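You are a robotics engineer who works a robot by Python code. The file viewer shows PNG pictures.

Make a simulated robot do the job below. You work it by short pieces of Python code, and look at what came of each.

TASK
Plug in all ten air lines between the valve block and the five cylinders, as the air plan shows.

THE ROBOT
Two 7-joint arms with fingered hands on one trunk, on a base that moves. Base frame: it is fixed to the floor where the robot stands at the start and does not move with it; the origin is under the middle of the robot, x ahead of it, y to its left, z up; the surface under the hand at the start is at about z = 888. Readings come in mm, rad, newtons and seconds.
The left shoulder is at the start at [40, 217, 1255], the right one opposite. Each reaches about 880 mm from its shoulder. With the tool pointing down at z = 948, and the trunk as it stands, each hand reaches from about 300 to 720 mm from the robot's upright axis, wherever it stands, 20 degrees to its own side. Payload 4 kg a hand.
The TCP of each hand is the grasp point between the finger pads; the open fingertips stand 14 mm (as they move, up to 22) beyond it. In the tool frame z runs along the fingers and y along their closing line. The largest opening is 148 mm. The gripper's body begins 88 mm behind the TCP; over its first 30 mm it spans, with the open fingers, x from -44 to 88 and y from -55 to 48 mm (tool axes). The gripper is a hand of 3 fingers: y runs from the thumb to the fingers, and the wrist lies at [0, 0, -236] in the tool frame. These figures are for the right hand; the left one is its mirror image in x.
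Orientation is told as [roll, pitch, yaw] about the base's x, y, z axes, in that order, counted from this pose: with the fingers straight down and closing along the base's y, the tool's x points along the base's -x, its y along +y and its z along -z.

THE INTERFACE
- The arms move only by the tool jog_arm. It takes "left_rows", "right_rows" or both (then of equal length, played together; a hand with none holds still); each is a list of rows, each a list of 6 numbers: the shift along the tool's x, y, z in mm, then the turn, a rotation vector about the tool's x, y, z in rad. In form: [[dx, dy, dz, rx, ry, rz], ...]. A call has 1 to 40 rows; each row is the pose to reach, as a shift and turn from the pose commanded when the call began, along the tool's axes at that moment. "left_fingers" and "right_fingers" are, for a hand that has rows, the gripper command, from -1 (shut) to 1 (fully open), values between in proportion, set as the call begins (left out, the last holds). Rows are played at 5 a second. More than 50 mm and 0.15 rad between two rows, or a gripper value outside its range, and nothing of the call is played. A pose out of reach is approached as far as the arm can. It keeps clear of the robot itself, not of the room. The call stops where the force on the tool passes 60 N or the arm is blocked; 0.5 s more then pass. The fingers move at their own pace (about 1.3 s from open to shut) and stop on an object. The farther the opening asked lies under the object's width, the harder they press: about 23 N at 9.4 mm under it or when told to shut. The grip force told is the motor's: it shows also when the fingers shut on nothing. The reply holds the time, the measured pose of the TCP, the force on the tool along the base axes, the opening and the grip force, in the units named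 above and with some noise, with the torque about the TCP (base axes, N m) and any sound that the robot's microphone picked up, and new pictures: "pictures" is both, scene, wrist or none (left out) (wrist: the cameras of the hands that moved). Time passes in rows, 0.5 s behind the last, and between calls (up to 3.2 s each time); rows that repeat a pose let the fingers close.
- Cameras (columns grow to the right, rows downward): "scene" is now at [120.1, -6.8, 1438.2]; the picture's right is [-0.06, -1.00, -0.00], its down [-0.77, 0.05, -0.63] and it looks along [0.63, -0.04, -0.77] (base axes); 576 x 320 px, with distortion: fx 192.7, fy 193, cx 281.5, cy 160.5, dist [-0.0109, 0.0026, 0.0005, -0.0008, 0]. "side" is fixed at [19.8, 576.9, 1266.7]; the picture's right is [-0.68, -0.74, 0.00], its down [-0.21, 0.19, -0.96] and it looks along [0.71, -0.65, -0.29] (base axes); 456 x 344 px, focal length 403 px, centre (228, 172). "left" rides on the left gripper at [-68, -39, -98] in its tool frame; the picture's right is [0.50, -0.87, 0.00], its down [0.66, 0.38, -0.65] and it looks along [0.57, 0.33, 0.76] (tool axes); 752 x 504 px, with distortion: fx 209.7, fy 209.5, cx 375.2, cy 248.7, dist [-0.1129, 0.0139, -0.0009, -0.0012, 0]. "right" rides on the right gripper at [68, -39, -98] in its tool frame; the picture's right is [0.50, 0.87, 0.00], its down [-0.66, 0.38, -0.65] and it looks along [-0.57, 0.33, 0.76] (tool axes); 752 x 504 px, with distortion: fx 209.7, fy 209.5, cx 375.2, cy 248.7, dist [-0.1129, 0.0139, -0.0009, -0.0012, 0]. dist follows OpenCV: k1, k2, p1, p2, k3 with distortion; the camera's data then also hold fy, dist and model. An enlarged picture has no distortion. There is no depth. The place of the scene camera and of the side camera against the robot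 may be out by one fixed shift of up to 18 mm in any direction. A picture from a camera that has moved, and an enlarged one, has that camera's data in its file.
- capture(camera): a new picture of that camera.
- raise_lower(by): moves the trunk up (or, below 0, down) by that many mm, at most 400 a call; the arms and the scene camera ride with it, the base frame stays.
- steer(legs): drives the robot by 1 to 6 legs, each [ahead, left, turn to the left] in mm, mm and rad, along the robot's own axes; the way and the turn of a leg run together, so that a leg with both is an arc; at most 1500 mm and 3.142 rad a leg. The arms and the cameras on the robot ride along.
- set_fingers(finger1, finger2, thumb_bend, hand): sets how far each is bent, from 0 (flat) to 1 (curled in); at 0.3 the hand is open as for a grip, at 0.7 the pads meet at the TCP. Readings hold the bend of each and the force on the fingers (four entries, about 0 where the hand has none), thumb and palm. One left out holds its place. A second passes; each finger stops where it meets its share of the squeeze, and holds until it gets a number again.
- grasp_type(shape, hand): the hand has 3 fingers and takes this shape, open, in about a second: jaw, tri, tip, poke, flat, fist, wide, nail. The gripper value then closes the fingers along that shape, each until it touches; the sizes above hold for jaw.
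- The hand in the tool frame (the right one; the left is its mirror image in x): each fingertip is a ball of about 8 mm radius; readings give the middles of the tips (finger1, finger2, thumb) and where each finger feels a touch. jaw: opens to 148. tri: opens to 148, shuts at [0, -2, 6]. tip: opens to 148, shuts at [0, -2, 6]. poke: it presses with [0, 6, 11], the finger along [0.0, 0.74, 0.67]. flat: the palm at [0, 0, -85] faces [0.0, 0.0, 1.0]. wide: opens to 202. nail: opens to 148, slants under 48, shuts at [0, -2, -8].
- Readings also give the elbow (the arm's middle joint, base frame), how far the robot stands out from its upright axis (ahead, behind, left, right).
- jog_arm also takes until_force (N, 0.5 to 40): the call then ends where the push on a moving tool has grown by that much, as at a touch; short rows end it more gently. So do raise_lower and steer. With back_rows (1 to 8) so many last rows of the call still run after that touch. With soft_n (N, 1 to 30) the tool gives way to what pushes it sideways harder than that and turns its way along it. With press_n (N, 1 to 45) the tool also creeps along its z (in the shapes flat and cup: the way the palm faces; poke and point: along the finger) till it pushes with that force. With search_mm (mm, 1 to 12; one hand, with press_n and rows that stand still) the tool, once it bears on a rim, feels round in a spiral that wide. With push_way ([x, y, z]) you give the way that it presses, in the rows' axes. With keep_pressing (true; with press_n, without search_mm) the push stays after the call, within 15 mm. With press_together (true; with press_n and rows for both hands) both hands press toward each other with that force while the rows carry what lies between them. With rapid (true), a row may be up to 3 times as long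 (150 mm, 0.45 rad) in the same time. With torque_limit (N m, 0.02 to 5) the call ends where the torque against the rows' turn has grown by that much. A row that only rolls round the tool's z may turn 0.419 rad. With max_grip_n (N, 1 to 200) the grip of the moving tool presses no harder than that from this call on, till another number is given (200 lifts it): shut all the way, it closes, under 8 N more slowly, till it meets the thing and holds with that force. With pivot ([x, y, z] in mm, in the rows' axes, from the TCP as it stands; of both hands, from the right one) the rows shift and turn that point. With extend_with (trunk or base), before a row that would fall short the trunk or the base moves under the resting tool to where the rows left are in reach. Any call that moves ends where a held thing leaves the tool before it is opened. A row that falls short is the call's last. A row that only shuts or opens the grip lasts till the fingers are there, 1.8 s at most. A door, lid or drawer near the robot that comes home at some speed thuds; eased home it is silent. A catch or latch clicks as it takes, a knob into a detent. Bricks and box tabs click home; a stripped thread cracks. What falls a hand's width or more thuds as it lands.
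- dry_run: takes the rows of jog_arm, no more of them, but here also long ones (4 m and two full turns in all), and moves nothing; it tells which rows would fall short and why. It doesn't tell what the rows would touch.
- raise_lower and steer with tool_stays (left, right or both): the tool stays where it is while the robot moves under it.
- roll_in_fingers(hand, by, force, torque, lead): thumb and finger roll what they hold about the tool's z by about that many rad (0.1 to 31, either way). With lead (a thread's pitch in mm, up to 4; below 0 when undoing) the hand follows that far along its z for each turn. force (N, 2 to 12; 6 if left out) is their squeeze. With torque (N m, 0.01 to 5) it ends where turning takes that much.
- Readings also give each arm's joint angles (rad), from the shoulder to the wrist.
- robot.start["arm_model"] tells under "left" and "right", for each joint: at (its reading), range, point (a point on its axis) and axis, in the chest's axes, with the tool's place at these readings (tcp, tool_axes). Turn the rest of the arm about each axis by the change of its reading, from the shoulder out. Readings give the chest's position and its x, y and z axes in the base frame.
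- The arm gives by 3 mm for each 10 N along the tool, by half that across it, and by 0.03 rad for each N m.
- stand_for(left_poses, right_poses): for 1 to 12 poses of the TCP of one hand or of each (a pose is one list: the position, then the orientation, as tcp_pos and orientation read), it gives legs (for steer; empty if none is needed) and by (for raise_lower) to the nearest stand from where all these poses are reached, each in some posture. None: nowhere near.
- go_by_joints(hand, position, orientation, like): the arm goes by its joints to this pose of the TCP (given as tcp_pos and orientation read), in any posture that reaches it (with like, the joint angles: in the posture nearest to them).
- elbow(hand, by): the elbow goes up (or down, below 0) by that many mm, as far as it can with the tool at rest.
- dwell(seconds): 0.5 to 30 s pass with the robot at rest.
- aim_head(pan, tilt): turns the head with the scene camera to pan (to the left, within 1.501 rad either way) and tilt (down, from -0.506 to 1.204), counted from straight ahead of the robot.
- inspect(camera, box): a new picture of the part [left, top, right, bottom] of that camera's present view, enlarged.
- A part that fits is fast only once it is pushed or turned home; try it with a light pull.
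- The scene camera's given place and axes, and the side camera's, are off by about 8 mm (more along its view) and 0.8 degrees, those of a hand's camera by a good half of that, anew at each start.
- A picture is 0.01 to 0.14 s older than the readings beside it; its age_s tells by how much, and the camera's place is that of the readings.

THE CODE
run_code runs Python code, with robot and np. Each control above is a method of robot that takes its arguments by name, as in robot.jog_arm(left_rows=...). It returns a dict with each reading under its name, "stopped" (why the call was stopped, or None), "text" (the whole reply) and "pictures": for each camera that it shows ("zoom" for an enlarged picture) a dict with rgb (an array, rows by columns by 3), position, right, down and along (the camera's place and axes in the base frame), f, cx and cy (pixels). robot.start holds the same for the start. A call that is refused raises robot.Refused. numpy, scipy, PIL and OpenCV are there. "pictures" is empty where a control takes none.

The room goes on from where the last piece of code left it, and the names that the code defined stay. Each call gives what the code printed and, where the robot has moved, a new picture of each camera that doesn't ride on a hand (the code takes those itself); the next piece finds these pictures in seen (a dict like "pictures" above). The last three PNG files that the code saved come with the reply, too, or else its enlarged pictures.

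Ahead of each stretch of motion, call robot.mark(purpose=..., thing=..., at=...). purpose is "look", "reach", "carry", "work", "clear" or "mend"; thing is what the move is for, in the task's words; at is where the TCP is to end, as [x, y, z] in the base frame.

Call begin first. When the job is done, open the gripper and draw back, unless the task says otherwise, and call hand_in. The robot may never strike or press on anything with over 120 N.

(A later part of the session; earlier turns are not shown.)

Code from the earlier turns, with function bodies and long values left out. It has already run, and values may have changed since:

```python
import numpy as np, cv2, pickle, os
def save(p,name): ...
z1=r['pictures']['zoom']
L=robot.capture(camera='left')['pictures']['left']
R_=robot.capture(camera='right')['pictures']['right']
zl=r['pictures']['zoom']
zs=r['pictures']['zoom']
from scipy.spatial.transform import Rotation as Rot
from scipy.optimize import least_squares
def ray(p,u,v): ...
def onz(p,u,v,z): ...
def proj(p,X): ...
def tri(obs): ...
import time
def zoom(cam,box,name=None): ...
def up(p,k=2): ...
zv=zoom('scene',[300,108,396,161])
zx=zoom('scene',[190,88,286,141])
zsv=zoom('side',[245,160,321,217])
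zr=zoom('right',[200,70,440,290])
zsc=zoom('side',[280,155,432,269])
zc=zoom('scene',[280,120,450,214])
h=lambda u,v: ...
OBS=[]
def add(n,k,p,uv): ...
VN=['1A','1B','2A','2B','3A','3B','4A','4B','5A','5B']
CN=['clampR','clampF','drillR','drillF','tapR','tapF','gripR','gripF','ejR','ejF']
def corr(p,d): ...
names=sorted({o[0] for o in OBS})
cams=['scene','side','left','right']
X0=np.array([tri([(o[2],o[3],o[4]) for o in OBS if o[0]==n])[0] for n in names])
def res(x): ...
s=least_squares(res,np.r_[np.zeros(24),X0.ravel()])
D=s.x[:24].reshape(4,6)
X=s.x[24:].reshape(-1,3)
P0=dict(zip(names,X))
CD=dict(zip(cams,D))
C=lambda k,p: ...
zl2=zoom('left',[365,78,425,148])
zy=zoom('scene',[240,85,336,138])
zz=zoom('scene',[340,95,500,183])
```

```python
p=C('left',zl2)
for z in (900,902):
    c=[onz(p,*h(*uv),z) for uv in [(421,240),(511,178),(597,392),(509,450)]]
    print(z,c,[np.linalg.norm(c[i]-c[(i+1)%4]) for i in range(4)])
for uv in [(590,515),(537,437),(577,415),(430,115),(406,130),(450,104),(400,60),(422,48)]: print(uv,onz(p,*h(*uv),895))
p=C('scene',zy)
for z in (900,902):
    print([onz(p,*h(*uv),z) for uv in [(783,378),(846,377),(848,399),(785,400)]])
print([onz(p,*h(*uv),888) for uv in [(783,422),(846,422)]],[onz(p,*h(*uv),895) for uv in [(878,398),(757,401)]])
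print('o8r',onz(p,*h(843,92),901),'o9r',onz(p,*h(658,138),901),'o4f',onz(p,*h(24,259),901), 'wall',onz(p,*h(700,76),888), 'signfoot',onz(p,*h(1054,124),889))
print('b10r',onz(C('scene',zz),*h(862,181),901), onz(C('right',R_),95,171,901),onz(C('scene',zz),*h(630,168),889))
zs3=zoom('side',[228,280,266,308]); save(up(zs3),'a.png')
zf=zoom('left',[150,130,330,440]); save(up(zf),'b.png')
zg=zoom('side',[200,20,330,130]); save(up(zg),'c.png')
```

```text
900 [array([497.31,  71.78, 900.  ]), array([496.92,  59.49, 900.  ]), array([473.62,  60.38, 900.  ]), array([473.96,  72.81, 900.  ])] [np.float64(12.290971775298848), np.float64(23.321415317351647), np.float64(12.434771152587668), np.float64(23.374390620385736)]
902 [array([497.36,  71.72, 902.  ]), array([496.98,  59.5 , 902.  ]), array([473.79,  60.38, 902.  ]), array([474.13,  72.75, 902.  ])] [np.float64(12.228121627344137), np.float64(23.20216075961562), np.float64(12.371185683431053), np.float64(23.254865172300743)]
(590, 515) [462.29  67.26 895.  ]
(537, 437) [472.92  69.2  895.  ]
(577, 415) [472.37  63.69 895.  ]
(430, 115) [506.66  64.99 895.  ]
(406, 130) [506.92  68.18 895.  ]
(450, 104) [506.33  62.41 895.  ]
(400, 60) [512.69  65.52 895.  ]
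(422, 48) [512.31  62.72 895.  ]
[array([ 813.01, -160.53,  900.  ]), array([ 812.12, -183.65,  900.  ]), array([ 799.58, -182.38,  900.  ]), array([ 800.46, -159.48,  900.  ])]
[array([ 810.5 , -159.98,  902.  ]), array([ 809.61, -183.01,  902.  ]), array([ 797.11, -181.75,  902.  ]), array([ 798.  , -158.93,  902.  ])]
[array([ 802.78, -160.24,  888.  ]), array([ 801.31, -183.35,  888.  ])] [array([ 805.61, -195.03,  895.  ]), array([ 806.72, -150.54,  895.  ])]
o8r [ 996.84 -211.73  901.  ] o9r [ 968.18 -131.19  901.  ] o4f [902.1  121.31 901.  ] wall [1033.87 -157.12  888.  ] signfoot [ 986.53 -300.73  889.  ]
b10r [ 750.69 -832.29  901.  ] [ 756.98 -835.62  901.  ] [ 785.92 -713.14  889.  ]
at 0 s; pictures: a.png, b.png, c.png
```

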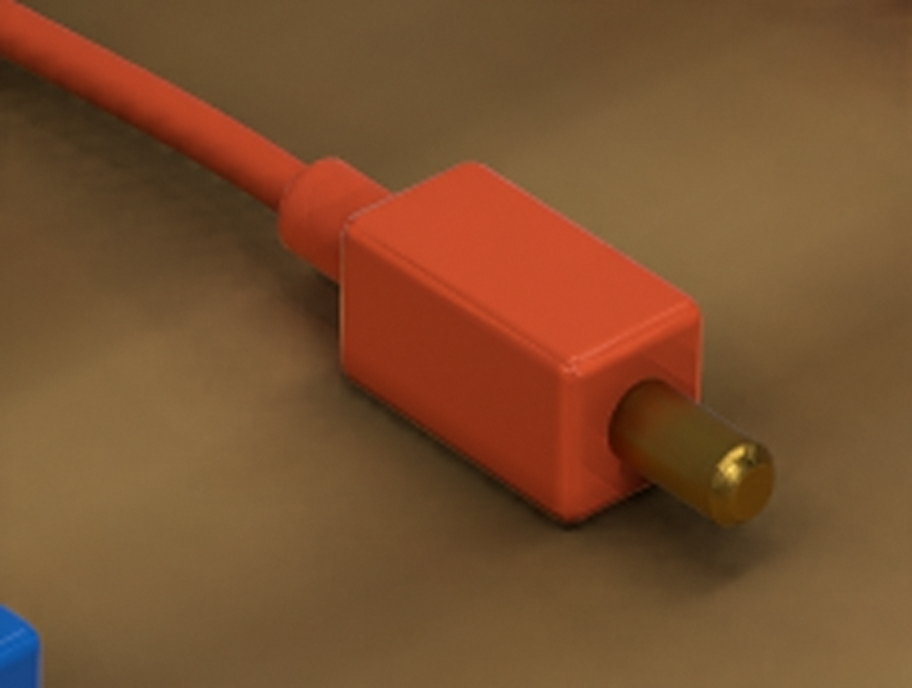

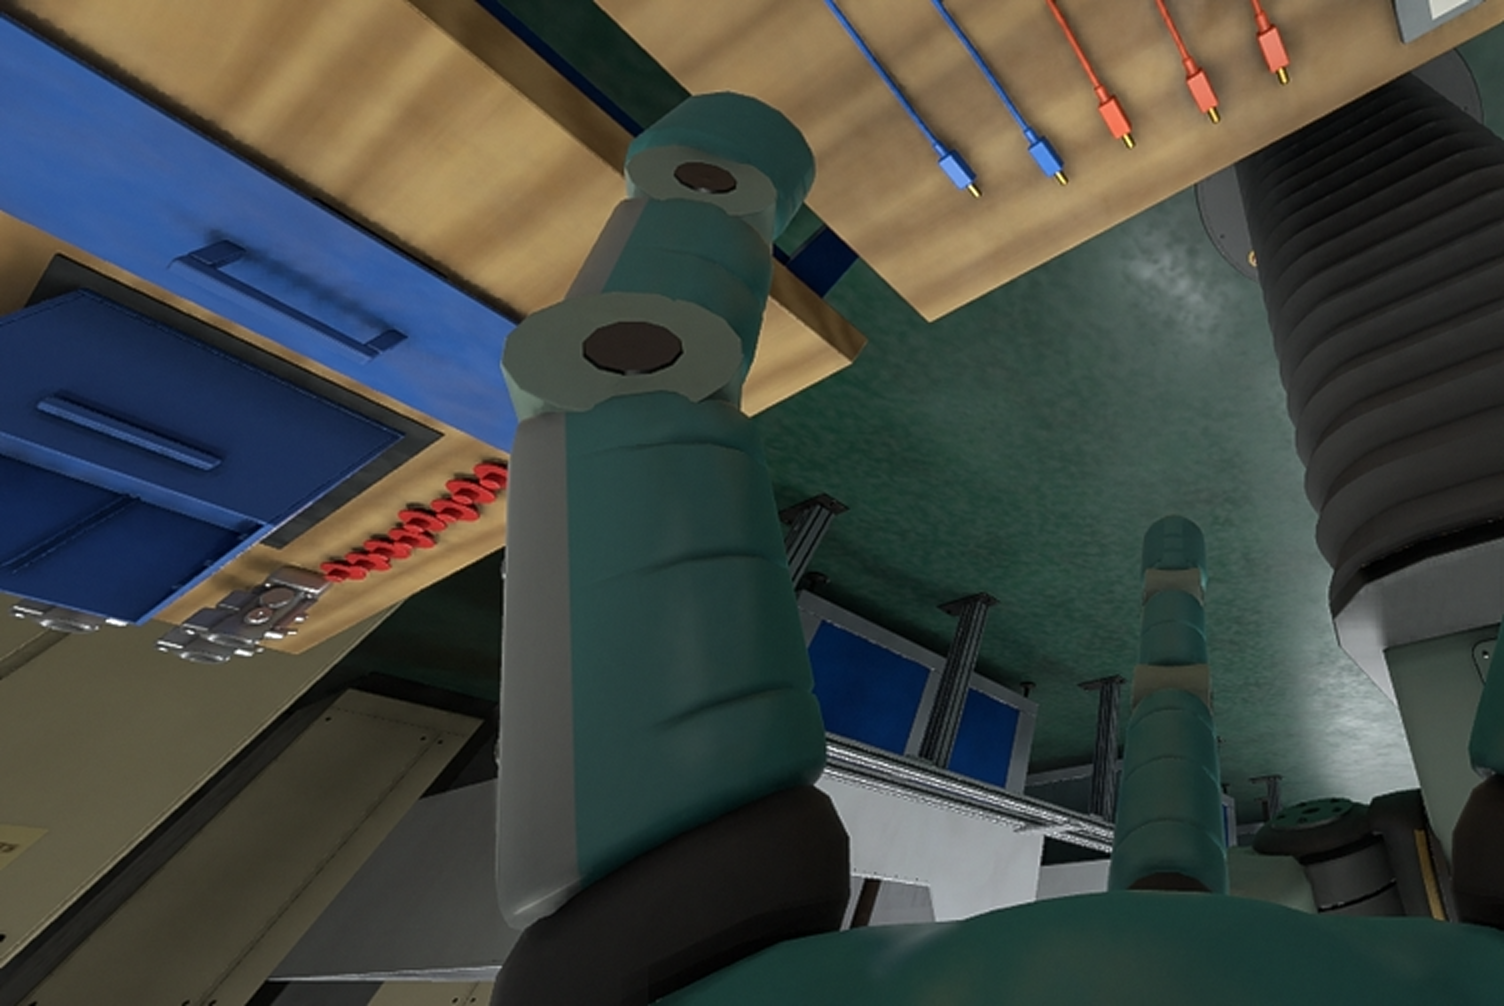

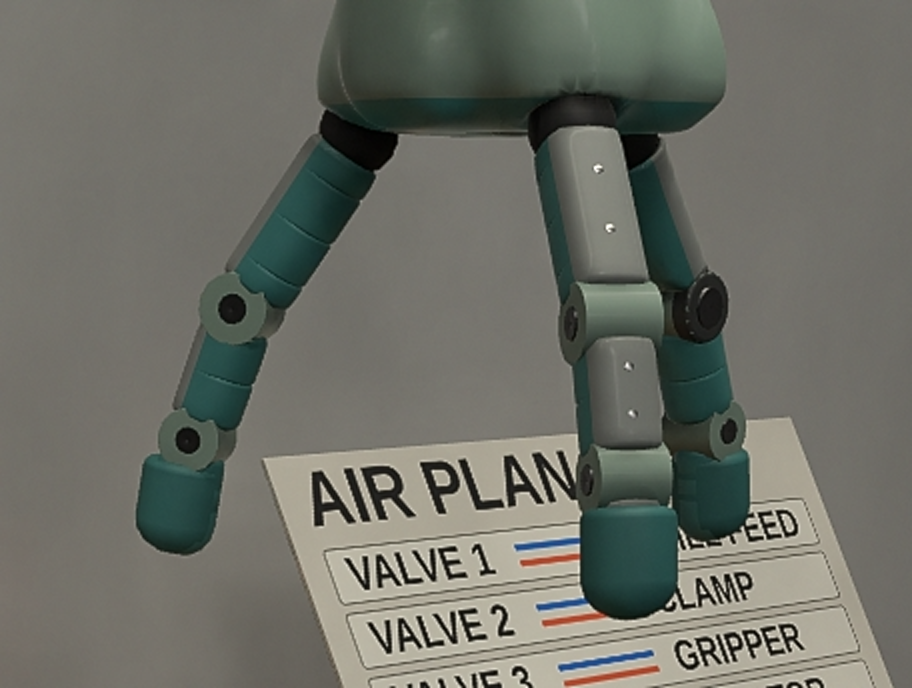

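```python
AM=robot.start['arm_model']
R0=np.diag([-1.,1,-1])
def o2R(o): return Rot.from_euler('xyz',o).as_matrix()@R0
def R2o(R): return Rot.from_matrix(R@R0.T).as_euler('xyz')
def rod(a,t):
    K=np.array([[0,-a[2],a[1]],[a[2],0,-a[0]],[-a[1],a[0],0]]); return np.eye(3)+np.sin(t)*K+(1-np.cos(t))*K@K
for s_ in AM:
    m=AM[s_]; m['A']=np.array(m['axis'])/np.linalg.norm(m['axis'],axis=1)[:,None]; m['P']=np.array(m['point']); m['q0']=np.array(m['at']); m['lo'],m['hi']=np.array(m['range']).T
    m['R']=Rot.from_matrix(np.array(m['tool_axes']).T).as_matrix()
def fk(s,q,full=False):
    m=AM[s]; R=np.eye(3); t=np.zeros(3); ps=[]; ax=[]
    for i in range(7):
        p=R@m['P'][i]+t; ps.append(p); ax.append(R@m['A'][i])
        Ri=rod(m['A'][i],q[i]-m['q0'][i]); t=R@(m['P'][i]-Ri@m['P'][i])+t; R=R@Ri
    T=R@np.array(m['tcp'])+t; RR=R@m['R']
    return (T,RR,np.array(ps),np.array(ax)) if full else (T,RR)
def ik(s,T,R,q,it=80,marg=.05):
    m=AM[s]; q=np.array(q,float)
    for k in range(it):
        t,r,ps,ax=fk(s,q,True)
        e=np.r_[(T-t)/300,Rot.from_matrix(R@r.T).as_rotvec()]
        if np.linalg.norm(e)<1e-3: return q,0.
        J=np.r_[np.cross(ax,t-ps).T/300,ax.T]
        free=np.ones(7)
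        for _ in range(3):
            Jf=J*free; dq=Jf.T@np.linalg.solve(Jf@Jf.T+.002*np.eye(6),e)
            bad=((q<=m['lo']+marg+1e-6)&(dq<0))|((q>=m['hi']-marg-1e-6)&(dq>0))
            if not bad.any(): break
            free[bad]=0
        n=np.abs(dq).max(); dq*=min(1,.35/max(n,1e-9))
        q=np.clip(q+dq,m['lo']+marg,m['hi']-marg)
    return q,float(np.linalg.norm(e))
def sols(s,T,R,chest,n=25,seed=0):
    rng=np.random.default_rng(seed); m=AM[s]; out=[]
    for i in range(n):
        q,e=ik(s,np.array(T)-chest,R,rng.uniform(m['lo'],m['hi']),60)
        if e==0: out.append(q)
    return out
def pickR(yaw,al,top='thumb'):
    a=np.array([np.cos(yaw),np.sin(yaw),0]); u=np.array([0,0,1.])
    return gripR(a,u,al,top)
def gripR(a,u,al,top='thumb'):
    z=a*np.cos(al)-u*np.sin(al); y=-u*np.cos(al)-a*np.sin(al); R=np.c_[np.cross(y,z),y,z]
    return R@Rot.from_rotvec([0,0,{'thumb':0,'m':-2*np.pi/3,'p':2*np.pi/3}[top]]).as_matrix()
def insR(lean,al,top='thumb'):
    return gripR(np.array([0,0,-1.]),np.array([np.cos(lean),np.sin(lean),0]),al,top)
d=np.radians
t0=time.time()
for s_,T,R,ch in [('left',[430,211,897],pickR(d(180),d(40)),[0,0,1254]),('right',[900,201,897],pickR(0,d(40)),[150,100,1154]),('left',[900,201,897],pickR(0,d(40)),[150,-100,1254]),('right',[430,43,897],pickR(d(180),d(40)),[150,-100,1254])]:
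    S=sols(s_,T,R,np.array(ch)); print(s_,T,len(S))
    for q in S[:8]: print(q,fk(s_,q,True)[2][3]+ch)
print(time.time()-t0)
sc=C('scene',robot.start['pictures']['scene'])
print([onz(sc,*uv,0) for uv in [(213,258),(190,262),(415,263),(478,224)]])
save(up(zoom('scene',[100,190,520,320])),'a.png')
save(up(zoom('right',[380,0,752,300])),'b.png')
```

```text
left [430, 211, 897] 10
[ 1.36 -0.35  1.96  0.85  0.1   2.4   1.76] [ 377.68  117.6  1170.94]
[ 1.52 -0.23  2.52  0.85 -1.86 -2.1   0.43] [ 393.    150.16 1213.17]
[ 1.52 -0.23  2.51  0.85 -1.85 -2.1   0.43] [ 392.97  150.29 1212.77]
[ 1.36 -0.35  1.95  0.85  0.1   2.41  1.76] [ 377.53  117.67 1170.26]
[ 1.36 -0.35  1.96  0.85  0.1   2.4   1.76] [ 377.68  117.6  1170.94]
[ 1.41 -0.33  2.11  0.85 -1.41 -2.3   0.42] [ 382.34  123.67 1184.17]
[ 1.36 -0.35  1.96  0.85 -1.21 -2.41  0.45] [ 377.58  117.65 1170.51]
[ 1.52  0.21 -2.52  0.85 -1.27  2.09  2.73] [ 394.31  276.57 1212.84]
right [900, 201, 897] 5
[ 1.14 -0.35 -0.74  0.63  0.28 -1.26 -1.95] [ 499.75   28.8  1035.4 ]
[ 1.18 -0.31 -0.94  0.63  0.44 -1.26 -1.86] [ 507.18   19.33 1044.42]
[ 1.6  -0.35 -2.4   0.63 -2.03  0.84  1.22] [ 521.58   28.81 1144.96]
[ 1.14 -0.35 -0.74  0.64  2.71  1.26  0.49] [ 499.55   28.69 1034.73]
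[ 1.28 -0.27 -1.29  0.63  0.72 -1.22 -1.72] [ 518.45    7.78 1066.51]
left [900, 201, 897] 15
[ 0.71  0.14  0.04  1.12  0.49 -1.14 -2.95] [ 445.7   169.77 1002.61]
[ 0.96  0.57 -1.05  1.12 -2.81  0.85  0.45] [ 458.09  292.82 1084.74]
[ 0.96  0.57 -1.05  1.12 -2.81  0.85  0.45] [ 458.09  292.8  1084.72]
[ 0.97  0.57 -1.06  1.12 -2.81  0.85  0.46] [ 458.62  293.66 1086.47]
[ 1.58 -0.14  2.51  1.12  2.35  0.62 -2.16] [ 549.57   83.34 1236.5 ]
[ 1.06  0.61 -1.27  1.12  0.79 -0.78 -2.12] [ 465.84  301.78 1108.49]
[ 0.98  0.58 -1.1   1.12 -2.8   0.84  0.49] [ 459.8   295.37 1090.23]
[ 0.87 -0.21  0.82  1.12  0.13 -1.14  2.72] [ 476.82   62.6  1039.85]
right [430, 43, 897] 6
[ 1.01 -0.23 -1.37  1.01 -2.23  2.33 -2.71] [ 484.61 -205.06 1075.43]
[ 1.25 -0.24 -1.84  1.01 -1.51  1.89 -2.59] [ 514.21 -202.79 1140.35]
[ 0.98 -0.23 -1.32  1.01  2.62 -2.39  2.2 ] [ 479.9  -203.15 1068.94]
[ 1.   -0.23 -1.35  1.01  2.62 -2.35  2.17] [ 482.92 -204.46 1073.  ]
[ 0.88 -0.27 -1.1   1.01  2.65 -2.71  2.46] [ 459.36 -191.98 1046.05]
[ 1.01 -0.23 -1.38  1.01 -2.21  2.32 -2.7 ] [ 485.46 -205.49 1076.58]
2.1677799224853516
[array([474.8 , 433.08,   0.  ]), array([459.38, 584.03,   0.  ]), array([ 354.76, -928.93,    0.  ]), array([  580.95, -1545.29,     0.  ])]
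at 0 s; pictures: a.png, b.png
```

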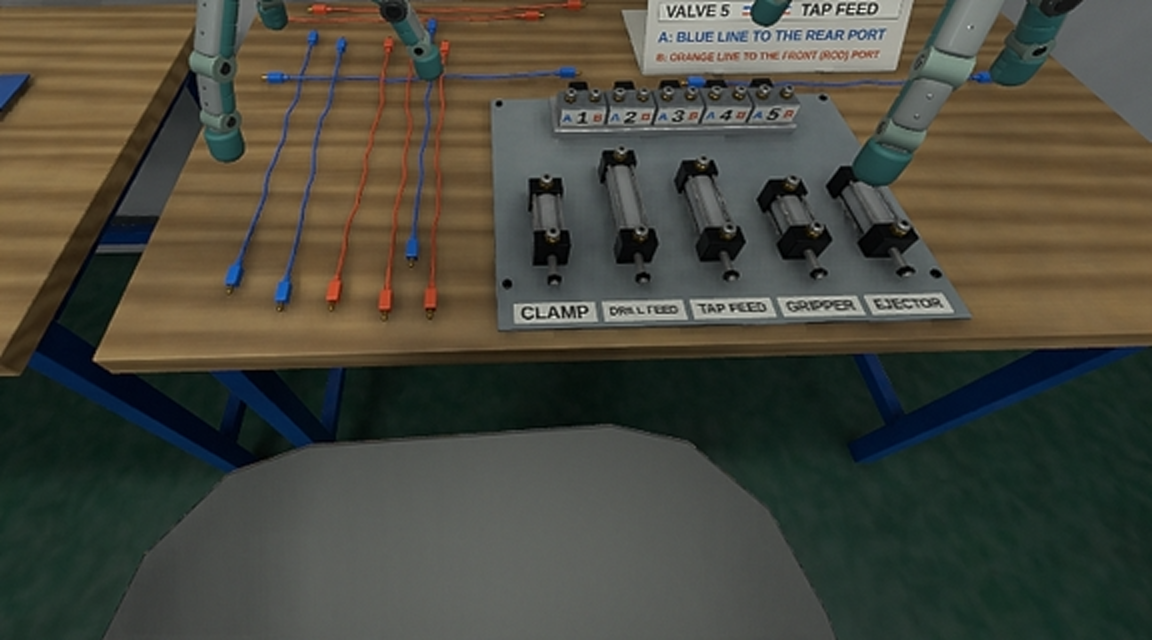

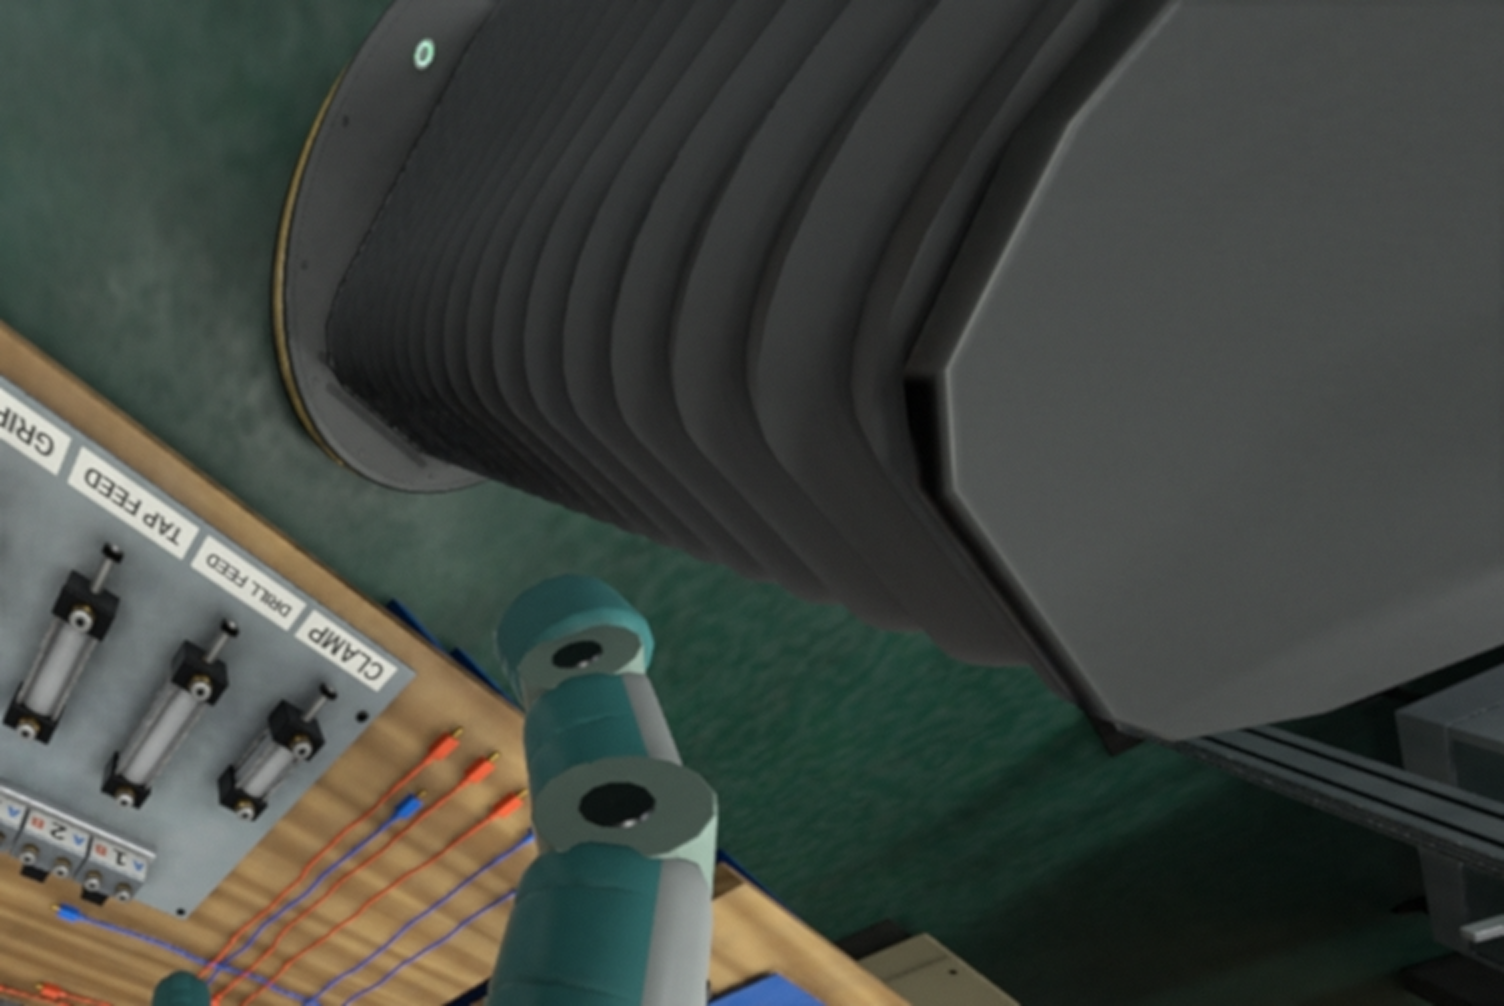

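```python
rs=[robot.capture(camera='left') for i in range(6)]
print(rs[0].keys()); print(rs[0]['text'])
print(np.array([r['pictures']['left']['position'] for r in rs]))
print(np.array([r['pictures']['left']['along'] for r in rs])*1000)
print(robot.start['left_tcp_pos'],robot.start['left_orientation'])
def rel(T0,R0_,T,R): return list(R0_.T@(np.array(T)-T0))+list(Rot.from_matrix(R0_.T@R).as_rotvec())
TL,RL=np.array(robot.start['left_tcp_pos']),o2R(robot.start['left_orientation'])
r=robot.dry_run(left_rows=[rel(TL,RL,[431,211,960],pickR(d(180),d(40))),rel(TL,RL,[431,211,905],pickR(d(180),d(40)))])
print(r)
print(robot.stand_for(left_poses=[[431,211,905,*R2o(pickR(d(180),d(40)))]],right_poses=[[895,201,905,*R2o(pickR(0,d(40)))]]))
```

```text
dict_keys(['stopped', 'text', 'taken', 'pictures'])
taken
[[ 511.4   61.1 1289.6]
 [ 511.4   61.1 1289.6]
 [ 511.4   61.1 1289.6]
 [ 511.4   61.1 1289.6]
 [ 511.4   61.1 1289.6]
 [ 511.4   61.1 1289.6]]
[[-566.8  325.8 -756.7]
 [-566.8  325.8 -756.7]
 [-566.8  325.8 -756.7]
 [-566.8  325.8 -756.7]
 [-566.8  325.8 -756.7]
 [-566.8  325.8 -756.7]]
[441.3, 99.6, 1192.8] [0.0, 0.003, 0.0]
{'stopped': None, 'text': 'left hand would fall short: row 1, 2 (row 1: joint 7 at its end (1 is at the shoulder); short by 36.0 mm and 0.244 rad; another posture of the arm reaches the last pose; with extend_with the robot looks for a place from which the rows are in reach)\nleft fingertips at the last pose, as now bent (base frame): [[453.0, 140.0, 871.0], [453.0, 282.0, 871.0], [373.0, 211.0, 965.0]]', 'left hand would fall short': 'row 1, 2 (row 1: joint 7 at its end (1 is at the shoulder); short by 36.0 mm and 0.244 rad; another posture of the arm reaches the last pose; with extend_with the robot looks for a place from which the rows are in reach)',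 'left fingertips at the last pose, as now bent (base frame)': [[453.0, 140.0, 871.0], [453.0, 282.0, 871.0], [373.0, 211.0, 965.0]], 'pictures': {}}
{'stopped': None, 'text': 'legs: [[150.0, 150.0, 0.0], [0.0, 0.0, 0.262]]\nby: -200.0', 'legs': [[150.0, 150.0, 0.0], [0.0, 0.0, 0.262]], 'by': -200.0, 'pictures': {}}
at 0 s; pictures: scene, side
```

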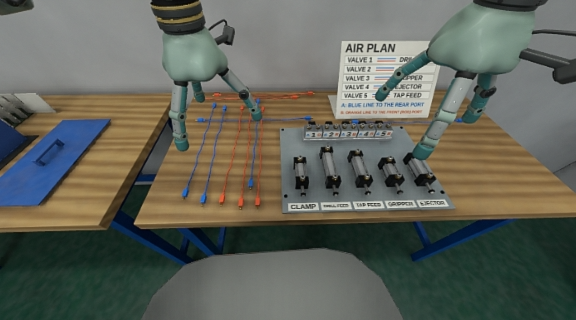

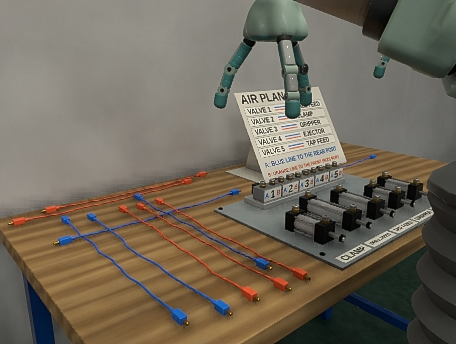

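```python
def rodB(a,t):
    K=np.array([[0,-a[2],a[1]],[a[2],0,-a[0]],[-a[1],a[0],0]])
    return np.eye(3)+np.sin(t)[:,None,None]*K+(1-np.cos(t))[:,None,None]*(K@K)
def fkB(s,Q):
    m=AM[s]; n=len(Q); R=np.tile(np.eye(3),(n,1,1)); t=np.zeros((n,3)); ps=np.zeros((n,7,3)); ax=np.zeros((n,7,3))
    for i in range(7):
        ps[:,i]=R@m['P'][i]+t; ax[:,i]=R@m['A'][i]
        R=R@rodB(m['A'][i],Q[:,i]-m['q0'][i]); t=ps[:,i]-R@m['P'][i]
    return R@np.array(m['tcp'])+t,R@m['R'],ps,ax
def ikB(s,T,R,Q,it=50,marg=.05,clip=True):
    m=AM[s]; Q=Q.copy()
    for k in range(it+1):
        t,r,ps,ax=fkB(s,Q)
        E=np.c_[(T-t)/300,Rot.from_matrix(R@r.transpose(0,2,1)).as_rotvec()]
        if k==it: break
        J=np.concatenate([np.cross(ax,t[:,None]-ps)/300,ax],2).transpose(0,2,1)
        dq=(J.transpose(0,2,1)@np.linalg.solve(J@J.transpose(0,2,1)+.003*np.eye(6),E[:,:,None]))[:,:,0]
        dq*=np.minimum(1,.5/np.maximum(np.abs(dq).max(1),1e-9))[:,None]
        Q+=dq
        if clip: Q=np.clip(Q,m['lo']+marg,m['hi']-marg)
    return Q,np.linalg.norm(E,axis=1)
def Rz(a): return Rot.from_rotvec([0,0,a]).as_matrix()
def tochest(st,T,R):
    Rb=Rz(st[2]); return Rb.T@(np.array(T,float)-[st[0],st[1],st[3]])-[2.6,-1.8,0],Rb.T@R
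def toworld(st,P): return (np.array(P)+[2.6,-1.8,0])@Rz(st[2]).T+[st[0],st[1],st[3]]
def bodyclear(ps,t):
    # chest frame; distance of arm points to trunk proxy
    pts=np.stack([ps[:,3],(ps[:,3]+ps[:,5])/2,ps[:,5],(ps[:,5]+t)/2],1)
    dd=np.hypot(np.maximum(np.abs(pts[...,0]-20)-60,0),np.maximum(np.abs(pts[...,1])-40,0))-115-55
    return dd.min(1)
def solsB(s,st,T,R,n=120,seed=0):
    m=AM[s]; rng=np.random.default_rng(seed); Tc,Rc=tochest(st,T,R)
    Q,e=ikB(s,Tc,Rc,rng.uniform(m['lo'],m['hi'],(n,7)),35,clip=False)
    Q=Q[e<2e-3]; Q=(Q+np.pi)%(2*np.pi)-np.pi
    mg=np.minimum(Q-m['lo'],m['hi']-Q); ok=mg.min(1)>.04; Q=Q[ok]; mg=mg[ok]
    if len(Q)==0: return Q,np.zeros(0)
    t,r,ps,ax=fkB(s,Q); ok=(bodyclear(ps,t)>0)&(ps[:,3,2]+st[3]>1030)&(ps[:,4,2]+st[3]>1020)
    mg=mg.copy(); mg[:,3]=np.minimum(Q[:,3]-.25,m['hi'][3]-Q[:,3])
    return Q[ok],mg[ok].min(1)
def best(s,st,T,R,n=120):
    Q,mg=solsB(s,st,T,R,n)
    return (Q[mg.argmax()],mg.max()) if len(Q) else (None,-1)
t0=time.time(); al=d(38)
for st in [(150,-50,d(30),1200),(150,0,d(30),1200),(150,50,d(20),1200),(150,-100,d(45),1200),(130,0,d(40),1150),(150,0,d(40),1254),(150,100,d(15),1254)]:
    print(st)
    for top in ('thumb','p','m'):
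        print('  ',top,'R far',np.array([best('right',st,[x,y,905],pickR(0,al,top))[1] for x,y in [(927,252),(903,201),(900,121),(949,48),(883,25)]]),
          'L near',np.array([best('left',st,[x,y,905],pickR(np.pi,al,top))[1] for x,y in [(460,272),(435,211),(433,153),(485,66),(417,43)]]))
print(time.time()-t0)
```

```text
(150, -50, np.float64(0.5235987755982988), 1200)
   thumb R far [-1.    0.49  0.77  0.93  0.92] L near [ 0.34  0.26  0.16  0.06 -1.  ]
   p R far [-1.    0.49  0.77  0.91  0.79] L near [0.35 0.44 0.38 0.06 0.23]
   m R far [-1.    0.34  0.16  0.29  0.24] L near [0.35 0.44 0.38 0.06 0.23]
(150, 0, np.float64(0.5235987755982988), 1200)
   thumb R far [0.31 0.68 0.91 1.06 0.82] L near [ 0.37  0.2   0.13 -1.   -1.  ]
   p R far [0.31 0.68 0.89 1.03 0.74] L near [ 0.36  0.38  0.3  -1.    0.11]
   m R far [0.32 0.24 0.15 0.25 0.23] L near [ 0.36  0.38  0.3  -1.    0.11]
(150, 50, np.float64(0.3490658503988659), 1200)
   thumb R far [0.21 0.56 0.8  0.92 0.9 ] L near [0.17 0.05 0.07 0.1  0.19]
   p R far [0.21 0.56 0.79 0.89 0.74] L near [0.47 0.53 0.43 0.1  0.19]
   m R far [0.22 0.35 0.24 0.4  0.2 ] L near [0.47 0.54 0.43 0.1  0.19]
(150, -100, np.float64(0.7853981633974483), 1200)
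   thumb R far [-1.    0.73  1.03  1.12  0.79] L near [-1.    0.05  0.05 -1.   -1.  ]
   p R far [-1.    0.73  0.98  1.12  0.79] L near [-1.    0.07  0.05 -1.   -1.  ]
   m R far [-1.    0.25  0.21  0.16  0.33] L near [-1.    0.06  0.06 -1.   -1.  ]
(130, 0, np.float64(0.6981317007977318), 1150)
   thumb R far [0.69 0.97 0.95 1.   0.68] L near [-1.    0.08 -1.   -1.   -1.  ]
   p R far [0.69 0.96 0.95 1.   0.55] L near [-1.    0.08 -1.   -1.   -1.  ]
   m R far [0.36 0.23 0.15 0.21 0.19] L near [-1.    0.07 -1.   -1.   -1.  ]
(150, 0, np.float64(0.6981317007977318), 1254)
   thumb R far [0.58 0.91 1.03 1.07 0.76] L near [-1.   0.1 -1.  -1.  -1. ]
   p R far [0.58 0.88 1.03 1.07 0.76] L near [-1.    0.11 -1.   -1.   -1.  ]
   m R far [0.49 0.33 0.24 0.22 0.31] L near [-1.    0.11 -1.   -1.   -1.  ]
(150, 100, np.float64(0.2617993877991494), 1254)
   thumb R far [0.09 0.53 0.77 0.86 1.01] L near [ 0.12  0.1   0.17 -1.    0.14]
   p R far [0.09 0.53 0.76 0.83 1.  ] L near [ 0.59  0.53  0.41 -1.    0.14]
   m R far [0.09 0.45 0.46 0.72 0.44] L near [ 0.57  0.53  0.41 -1.    0.14]
9.521228313446045
at 0 s; pictures: none, as the robot has not moved
```

```python
def interp(poses,step=40,rstep=.12):
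    out=[]
    for (T0,Ra),(T1,Rb) in zip(poses[:-1],poses[1:]):
        T0=np.array(T0,float);T1=np.array(T1,float); rv=Rot.from_matrix(Ra.T@Rb).as_rotvec()
        n=max(1,int(np.ceil(max(np.linalg.norm(T1-T0)/step,np.linalg.norm(rv)/rstep))))
        out+=[(T0+(T1-T0)*k/n,Ra@Rot.from_rotvec(rv*k/n).as_matrix()) for k in range(1,n+1)]
    return out
def follow(s,q,cposes,gain=.08):
    m=AM[s]; q=np.array(q,float); mm=9; worst=0; qs=[]
    for T,R in cposes:
        for k in range(6):
            t,r,ps,ax=fk(s,q,True)
            e=np.r_[(T-t)/300,Rot.from_matrix(R@r.T).as_rotvec()]
            J=np.r_[np.cross(ax,t-ps).T/300,ax.T]; Jp=J.T@np.linalg.inv(J@J.T+.001*np.eye(6))
            g=np.maximum(0,.7-(q-m['lo']))-np.maximum(0,.7-(m['hi']-q))
            dq=Jp@e+((np.eye(7)-Jp@J)@g*gain if k<4 else 0)
            dq*=min(1,.3/max(np.abs(dq).max(),1e-9)); q=np.clip(q+dq,m['lo'],m['hi'])
        t,r=fk(s,q); worst=max(worst,np.linalg.norm(T-t)+300*np.linalg.norm(Rot.from_matrix(R@r.T).as_rotvec()))
        mm=min(mm,np.minimum(q-m['lo'],m['hi']-q).min()); qs.append(q.copy())
    return np.array(qs),mm,worst
stP=(150,50,d(20),1200); stI=(120,-150,d(0),1254)
qL0=np.array(robot.start['left_joint angles']); qR0=np.array(robot.start['right_joint angles'])
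TR,RR=np.array(robot.start['right_tcp_pos']),o2R(robot.start['right_orientation'])
st0=(1.5,.5,0,1253.8)
for top in ('thumb','p'):
  a0=tochest(st0,TL,RL); a1=tochest(stP,[435,211,950],pickR(np.pi,d(42),top))
  qs,mm,w=follow('left',qL0,interp([a0,a1])); print('L',top,qs[-1],mm,w)
  for lean in (90,135,180):
    a2=tochest(stI,[583,-200,975],insR(d(lean),d(42),top))
    q2,mm,w=follow('left',qs[-1],interp([a1,(a1[0]+[0,0,80],a1[1]),a2])); print('    ',lean,q2[-1],round(mm,2),round(w,1),len(q2),fk('left',q2[-1],True)[2][3])
for top in ('thumb','m'):
  a0=tochest(st0,TR,RR); a1=tochest(stP,[903,201,920],pickR(0,d(42),top))
  qs,mm,w=follow('right',qR0,interp([a0,a1])); print('R',top,qs[-1],mm,w,fk('right',qs[-1],True)[2][3])
  for lean in (-70,-90,-135,-170):
    a2=tochest(stI,[686,-152,985],insR(d(lean),d(42),top))
    q2,mm,w=follow('right',qs[-1],interp([a1,(a1[0]+[0,0,80],a1[1]),a2])); print('    ',lean,q2[-1],round(mm,2),round(w,1),len(q2),fk('right',q2[-1],True)[2][3])
```

```text
L thumb [ 1.56  0.16 -1.87  1.53 -1.63  2.18 -2.94] 0.06322187426611814 4.069933595491466e-06
     90 [ 1.56  0.47 -1.91  1.81 -1.55  0.62 -3.  ] 0.0 209.6 18 [372.86 358.93 -11.2 ]
     135 [ 1.49  0.4  -1.86  2.16 -2.86  1.22 -2.18] 0.0 4.0 16 [381.3  332.07 -34.78]
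     180 [ 1.73 -0.06 -2.11  2.05 -2.84  1.76 -1.37] 0.02 0.0 16 [395.46 168.32  46.39]
L p [ 1.51  0.18 -1.8   1.53 -1.72  2.26  1.24] 0.5304688794088004 6.444981543337049e-07
     90 [ 1.21  0.5  -1.41  1.8  -1.92  1.09  0.37] 0.52 0.0 18 [ 350.61  366.34 -111.07]
     135 [ 1.4   0.42 -1.76  2.16 -2.86  1.29  1.88] 0.0 8.1 16 [375.25 338.3  -62.02]
     180 [ 1.69 -0.04 -2.06  2.06 -2.86  1.83  2.75] 0.0 15.2 16 [398.   176.52  32.06]
R thumb [-1.15  2.57  0.85  1.45 -2.62  1.22  1.75] 0.0 455.20659233379706 [ 333.84 -395.84  113.76]
     -70 [-1.15  2.57  0.86  1.25 -0.51  1.07  1.13] 0.0 418.9 17 [ 333.85 -395.63  114.07]
     -90 [-1.15  2.57  0.88  1.48 -0.53  0.64  1.64] 0.0 418.9 18 [ 333.85 -395.33  114.55]
     -135 [-1.15  2.57  1.61  2.19 -2.78  1.64  3.  ] 0.0 634.8 22 [ 328.9  -389.57  134.65]
     -170 [-1.15  2.57  1.7   2.24 -2.86  2.35  3.  ] 0.0 576.2 26 [ 327.71 -389.76  137.  ]
R m [-1.15  2.57  1.03  1.44  1.25 -1.4   3.  ] 0.0 404.4796254228752 [ 333.63 -393.11  118.56]
     -70 [-1.15  2.57  1.05  1.28  2.86 -1.1   2.95] 0.0 363.8 17 [ 333.59 -392.92  118.95]
     -90 [-1.15  2.57  0.88  1.48  2.86 -0.63  3.  ] 0.0 363.8 18 [ 333.85 -395.37  114.48]
     -135 [-1.13  2.57  0.52  1.96  2.86  0.51  3.  ] 0.0 430.8 22 [ 330.64 -402.15  111.93]
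     -170 [-1.15  2.57  1.13  1.86  1.51 -1.33  3.  ] 0.0 1082.7 26 [ 333.25 -391.95  121.23]
at 0 s; pictures: none, as the robot has not moved
```

```python
def branches(s,st,T,R,n=300):
    Q,mg=solsB(s,st,T,R,n); out=[]
    for sg in (1,-1):
        k=(Q[:,5]*sg>0)&(Q[:,0]>0)&(np.abs(Q[:,2]+1.3)<1.2)
        if k.any():
            sc_=np.minimum(mg[k],.6)-.3*np.abs(Q[k][:,2]+1.3); i=sc_.argmax(); out.append((Q[k][i],mg[k][i]))
    return out
for top in ('thumb','m'):
  for far in ([903,201,920],[883,25,920]):
    for q,mg in branches('right',stP,far,pickR(0,d(40),top)):
        print('R',top,far,q,round(mg,2),fk('right',q,True)[2][3]); a1=tochest(stP,far,pickR(0,d(40),top))
        for lean in (-70,-90,-120,-150):
            a2=tochest(stI,[686,-152,985],insR(d(lean),d(40),top))
            q2,mm,w=follow('right',q,interp([a1,(a1[0]+[0,0,80],a1[1]),a2])); print('    ',lean,q2[-1],round(mm,2),round(w,1),len(q2),fk('right',q2[-1],True)[2][3])
for top in ('p',):
  for near in ([435,211,920],[417,43,920]):
    for q,mg in branches('left',stP,near,pickR(np.pi,d(42),top)):
        print('L',top,near,q,round(mg,2),fk('left',q,True)[2][3]); a1=tochest(stP,near,pickR(np.pi,d(42),top))
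        for lean in (70,90,110,135,160):
            a2=tochest(stI,[583,-200,975],insR(d(lean),d(42),top))
            q2,mm,w=follow('left',q,interp([a1,(a1[0]+[0,0,80],a1[1]),a2])); print('    ',lean,q2[-1],round(mm,2),round(w,1),len(q2),fk('left',q2[-1],True)[2][3])
```

```text
R thumb [903, 201, 920] [ 1.03  0.04 -0.82  1.04  2.66  1.58  0.56] 0.21 [ 359.4  -209.01 -169.37]
     -70 [ 0.97 -0.12 -0.03  1.02  2.61  2.83  0.41] 0.03 0.0 17 [ 351.88 -170.6  -177.43]
     -90 [ 0.82 -0.17  0.04  1.37  2.57  2.75  0.79] 0.11 0.0 18 [ 318.57 -154.98 -222.97]
     -120 [ 0.64 -0.28  0.05  1.72  2.48  2.51  1.37] 0.12 0.0 21 [ 269.37 -115.24 -262.06]
     -150 [ 0.53 -0.27 -0.2   1.89  2.37  2.25  2.1 ] 0.13 0.0 24 [ 237.63 -111.35 -285.81]
R thumb [903, 201, 920] [ 1.22  0.15 -1.31  1.04  0.78 -1.52 -1.37] 0.55 [ 381.55 -240.91 -115.6 ]
     -70 [ 1.13  0.21 -0.84  1.02  2.19 -1.98 -0.6 ] 0.5 0.0 17 [ 370.88 -269.4  -135.51]
     -90 [ 0.99  0.3  -0.77  1.36  1.93 -1.78 -0.25] 0.52 0.0 18 [ 345.02 -303.51 -173.67]
     -120 [ 0.85  0.32 -0.72  1.72  1.48 -1.71  0.39] 0.53 0.0 21 [ 315.21 -310.85 -215.22]
     -150 [ 0.78  0.21 -0.76  1.89  1.13 -1.96  1.08] 0.53 0.0 24 [ 304.99 -273.08 -240.07]
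R thumb [883, 25, 920] [ 1.81  0.46 -2.47  1.62 -2.77  1.09  1.82] 0.09 [ 366.72 -359.81   60.85]
     -70 [ 1.42  0.31 -1.6   1.02 -1.39  1.47  1.35] 0.14 0.0 17 [ 387.91 -300.48  -50.27]
     -90 [ 1.36  0.46 -1.49  1.37 -1.58  1.17  1.99] 0.14 0.0 18 [ 368.66 -350.98  -67.86]
     -120 [ 1.2   0.52 -1.31  1.72 -2.27  1.16  2.94] 0.06 0.0 21 [ 347.16 -371.88 -110.96]
     -150 [ 0.89  0.33 -0.94  1.92 -2.86  1.8   3.  ] 0.0 150.2 24 [ 322.   -312.18 -205.52]
R thumb [883, 25, 920] [ 1.07  0.64 -1.21  1.62  0.84 -1.64 -1.34] 0.89 [ 313.22 -410.67 -136.68]
     -70 [ 1.15  0.23 -0.93  1.02  2.23 -1.92 -0.64] 0.63 0.0 17 [ 373.03 -276.16 -127.15]
     -90 [ 1.03  0.33 -0.85  1.36  1.95 -1.71 -0.27] 0.73 0.0 18 [ 347.76 -312.36 -163.86]
     -120 [ 0.88  0.35 -0.78  1.72  1.49 -1.65  0.4 ] 0.74 0.0 21 [ 319.03 -320.89 -205.38]
     -150 [ 0.8   0.24 -0.8   1.89  1.13 -1.93  1.11] 0.62 0.0 24 [ 309.15 -280.62 -233.38]
R m [903, 201, 920] [ 1.03  0.04 -0.82  1.04  2.65  1.58 -1.53] 0.21 [ 359.16 -208.74 -169.8 ]
     -70 [ 0.97 -0.12 -0.03  1.02  2.61  2.83 -1.68] 0.03 0.0 17 [ 351.81 -170.71 -177.58]
     -90 [ 0.81 -0.17  0.04  1.37  2.57  2.75 -1.3 ] 0.11 0.0 18 [ 318.5  -155.03 -223.08]
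     -120 [ 0.64 -0.28  0.05  1.72  2.48  2.51 -0.73] 0.12 0.0 21 [ 269.29 -115.22 -262.13]
     -150 [ 0.53 -0.27 -0.2   1.89  2.37  2.25  0.  ] 0.13 0.0 24 [ 237.57 -111.3  -285.83]
R m [903, 201, 920] [ 1.05  0.06 -0.88  1.04  0.49 -1.58  2.58] 0.42 [ 362.36 -214.54 -163.74]
     -70 [ 1.38 -0.4   1.49  1.11  0.15 -2.66  2.96] 0.0 173.7 17 [ 377.15 -100.78  -62.27]
     -90 [ 1.37 -0.4   1.52  1.59  0.14 -2.6   2.97] 0.0 334.5 18 [ 376.67 -100.84  -64.91]
     -120 [ 1.34 -0.4   1.49  2.24  0.08 -2.42  3.  ] 0.0 583.6 21 [ 374.64 -100.78  -74.57]
     -150 [ 1.18 -0.4   0.97  2.51 -0.5  -2.16  3.  ] 0.0 774.0 24 [ 361.53  -96.06 -114.47]
R m [883, 25, 920] [ 1.79  0.48 -2.41  1.62 -2.79  1.13 -0.33] 0.07 [ 364.48 -367.93   52.56]
     -70 [ 1.42  0.32 -1.58  1.03 -1.4   1.48 -0.74] 0.14 0.0 17 [ 387.56 -300.69  -52.27]
     -90 [ 1.35  0.46 -1.47  1.37 -1.59  1.18 -0.1 ] 0.14 0.0 18 [ 368.11 -350.86  -70.72]
     -120 [ 1.27  0.53 -1.42  1.72 -2.21  1.07  0.91] 0.14 0.0 21 [ 351.79 -375.56  -90.99]
     -150 [ 1.42  0.45 -1.67  1.89 -2.73  1.29  1.82] 0.13 0.0 24 [ 373.17 -346.66  -52.54]
R m [883, 25, 920] [ 0.96  0.59 -1.02  1.62  0.79 -1.69  2.75] 0.26 [ 305.09 -399.17 -165.59]
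     -70 [ 1.57  0.29 -1.95  1.02  2.86 -1.3   3.  ] 0.0 124.4 17 [ 393.4  -292.06   -7.92]
     -90 [ 1.37 -0.4   1.52  1.59  0.15 -2.61  2.97] 0.0 334.7 18 [ 376.61 -100.84  -65.26]
     -120 [ 1.34 -0.4   1.48  2.24  0.08 -2.42  3.  ] 0.0 581.5 21 [ 374.43 -100.77  -75.53]
     -150 [ 1.17 -0.4   0.96  2.51 -0.49 -2.17  3.  ] 0.0 773.9 24 [ 360.68  -95.94 -116.71]
L p [435, 211, 920] [ 1.4   0.18 -1.73  1.49 -1.88  2.33  1.21] 0.53 [394.16 253.25 -63.17]
     70 [ 1.21  0.41 -1.34  1.55 -1.73  1.37 -0.26] 0.47 0.0 20 [ 362.38  334.19 -115.4 ]
     90 [ 1.16  0.49 -1.33  1.8  -1.98  1.17  0.35] 0.47 0.0 18 [ 346.19  363.53 -126.12]
     110 [ 1.19  0.52 -1.44  2.01 -2.38  1.1   1.04] 0.47 0.0 17 [ 345.66  372.41 -116.51]
     135 [ 1.35  0.42 -1.7   2.16 -2.86  1.33  1.81] 0.0 12.4 16 [371.19 340.57 -77.49]
     160 [ 1.66  0.14 -2.05  2.17 -2.86  1.59  2.54] 0.0 67.8 16 [400.36 240.48  19.99]
L p [417, 43, 920] [ 1.12 -0.2  -1.4   1.34 -2.34  2.65  1.3 ] 0.21 [ 355.67  116.92 -145.74]
     70 [ 1.13  0.38 -1.21  1.55 -1.85  1.49 -0.29] 0.2 0.0 20 [ 355.96  327.7  -137.54]
     90 [ 1.07  0.47 -1.2   1.8  -2.08  1.3   0.29] 0.2 0.0 18 [ 337.88  355.96 -152.04]
     110 [ 1.13  0.51 -1.35  2.01 -2.41  1.18  0.97] 0.2 0.0 17 [ 339.34  369.36 -135.52]
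     135 [ 1.3   0.43 -1.64  2.16 -2.86  1.37  1.75] 0.0 17.3 16 [367.35 341.8  -90.78]
     160 [ 1.65  0.14 -2.04  2.17 -2.86  1.6   2.52] 0.0 69.8 16 [400.39 241.7   17.67]
at 0 s; pictures: none, as the robot has not moved
```

```python
sd=C('side',robot.start['pictures']['side'])
for uv in [(421,235),(413,280),(409,320),(430,180),(380,50),(395,75)]:
    o,dd=ray(sd,*uv); t=-(o[:2]@dd[:2])/(dd[:2]@dd[:2]); X=o+t*dd; print(uv,X,np.hypot(*X[:2]))
zb=zoom('scene',[100,190,520,320])
print([onz(C('scene',zb),*h(600,426),z) for z in (1100,1150,1200)])
print(tri([(C('scene',zb),*h(612,425)),(C('right',R_),380+905/2*(372/752)*1.0,0+490/2*(372/752))]))
zb2=zoom('right',[380,0,752,300])
for uv in [(905,378),(918,490),(1112,755),(945,375),(952,490),(1120,722)]:
    print(uv,[onz(C('right',zb2),*h(*uv),z) for z in (1050,1100,1150)])
print(onz(sc,134,224,888),onz(C('scene',zb),*h(95,362),888),onz(C('scene',zb),*h(600,352),888),onz(C('scene',zb),*h(1100,335),888))
```

```text
(421, 235) [ 212.71   75.86 1050.44] 225.8343429312808
(413, 280) [213.66  76.76 986.73] 227.03249109993772
(409, 320) [211.64  74.86 926.4 ] 224.49013189625074
(430, 180) [ 212.29   75.47 1122.54] 225.3041501096962
(380, 50) [ 261.93  136.58 1271.26] 295.3957231158073
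(395, 75) [ 250.31  118.86 1244.85] 277.0974007244657
[array([ 221.48,  -80.91, 1100.  ]), array([ 209.24,  -70.77, 1150.  ]), array([ 197.01,  -60.63, 1200.  ])]
(array([ 206.88,  -88.71, 1121.59]), [10.751150450613897, 10.751150450613935])
(905, 378) [array([ 161.45,  -51.59, 1050.  ]), array([ 185.78,  -95.6 , 1100.  ]), array([ 210.11, -139.61, 1150.  ])]
(918, 490) [array([ 174.84,    1.07, 1050.  ]), array([ 196.8 ,  -52.24, 1100.  ]), array([ 218.77, -105.55, 1150.  ])]
(1112, 755) [array([ 173.47,  278.11, 1050.  ]), array([ 195.68,  175.86, 1100.  ]), array([ 217.88,   73.62, 1150.  ])]
(945, 375) [array([ 153.11,  -39.06, 1050.  ]), array([ 178.91,  -85.28, 1100.  ]), array([ 204.72, -131.51, 1150.  ])]
(952, 490) [array([ 167.27,   14.06, 1050.  ]), array([ 190.57,  -41.54, 1100.  ]), array([ 213.88,  -97.15, 1150.  ])]
(1120, 722) [array([ 164.29,  248.88, 1050.  ]), array([ 188.12,  151.8 , 1100.  ]), array([ 211.95,   54.72, 1150.  ])]
[372.22 400.24 888.  ] [370.57 398.84 888.  ] [ 347.32 -137.95  888.  ] [ 331.41 -689.08  888.  ]
at 0 s; pictures: 034_zoom.png, 035_zoom.png
```

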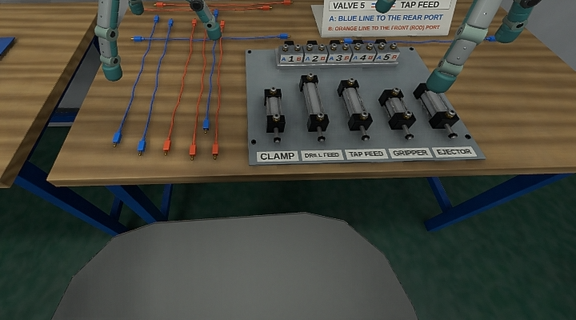

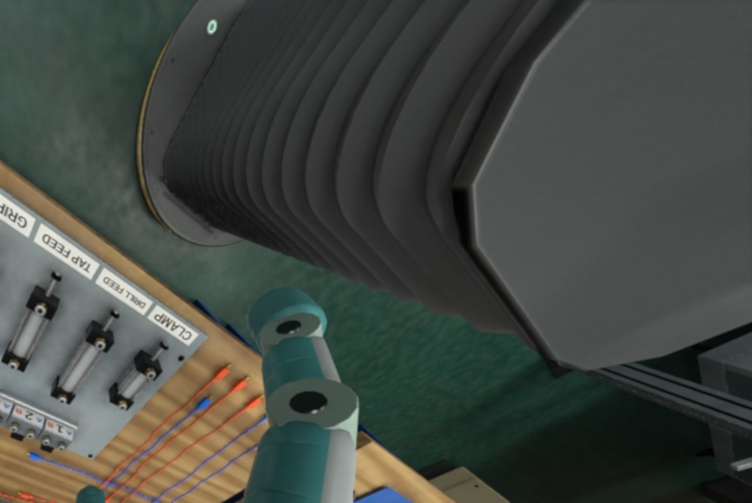

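```python
def bodyclear(ps,t):
    pts=np.stack([ps[:,3],(ps[:,3]+ps[:,5])/2,ps[:,5],(ps[:,5]+t)/2],1)
    dd=np.hypot(np.maximum(np.abs(pts[...,0]-20)-85,0),np.maximum(np.abs(pts[...,1])-60,0))-100-50
    return dd.min(1)
def bestb(s,st,T,R,sg,n=150):
    Q,mg=solsB(s,st,T,R,n)
    k=(Q[:,5]*sg>0)&(Q[:,0]>0) if len(Q) else []
    return mg[k].max() if np.any(k) else -1
al=d(40)
for st in [(105,100,d(15),1254),(105,100,d(25),1254),(105,100,d(25),1200),(105,50,d(25),1200),(105,50,d(25),1150),(105,150,d(20),1200),(105,0,d(25),1200),(105,0,d(15),1200),(105,-50,d(25),1200)]:
    print(np.array(st),'R far',np.array([bestb('right',st,[x,y,905],pickR(0,al,'thumb'),-1) for x,y in [(922,252),(898,201),(895,121),(878,72),(944,48),(878,25)]]),
          'L near',np.array([bestb('left',st,[x,y,905],pickR(np.pi,al,'p'),1) for x,y in [(465,272),(440,211),(438,153),(423,94),(490,66),(422,43)]]))
```

```text
[ 105.    100.      0.26 1254.  ] R far [-1.    0.35  0.69  0.85  0.54  0.97] L near [ 0.47  0.44  0.31  0.19 -1.   -1.  ]
[ 105.    100.      0.44 1254.  ] R far [0.18 0.74 0.97 1.09 0.84 1.03] L near [ 0.18  0.18  0.05 -1.   -1.   -1.  ]
[ 105.    100.      0.44 1200.  ] R far [0.44 0.79 1.01 1.   0.95 0.94] L near [ 0.22  0.22  0.09 -1.   -1.   -1.  ]
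[ 105.     50.      0.44 1200.  ] R far [-1.    0.63  0.88  1.03  0.86  1.  ] L near [ 0.29  0.31  0.21  0.12 -1.   -1.  ]
[ 105.     50.      0.44 1150.  ] R far [0.02 0.66 0.9  1.01 0.93 0.94] L near [ 0.31  0.32  0.23  0.14 -1.   -1.  ]
[ 105.    150.      0.35 1200.  ] R far [0.51 0.79 1.   1.02 0.9  0.98] L near [ 0.29  0.24  0.09 -1.   -1.   -1.  ]
[ 105.      0.      0.44 1200.  ] R far [-1.    0.3   0.73  0.9   0.73  1.02] L near [ 0.34  0.38  0.3   0.24 -1.    0.12]
[ 105.      0.      0.26 1200.  ] R far [-1.   -1.    0.42  0.62  0.32  0.76] L near [0.47 0.55 0.51 0.47 0.22 0.35]
[ 105.    -50.      0.44 1200.  ] R far [-1.   -1.    0.56  0.75  0.53  0.89] L near [ 0.28  0.43  0.38  0.33 -1.    0.24]
at 0 s; pictures: none, as the robot has not moved
```

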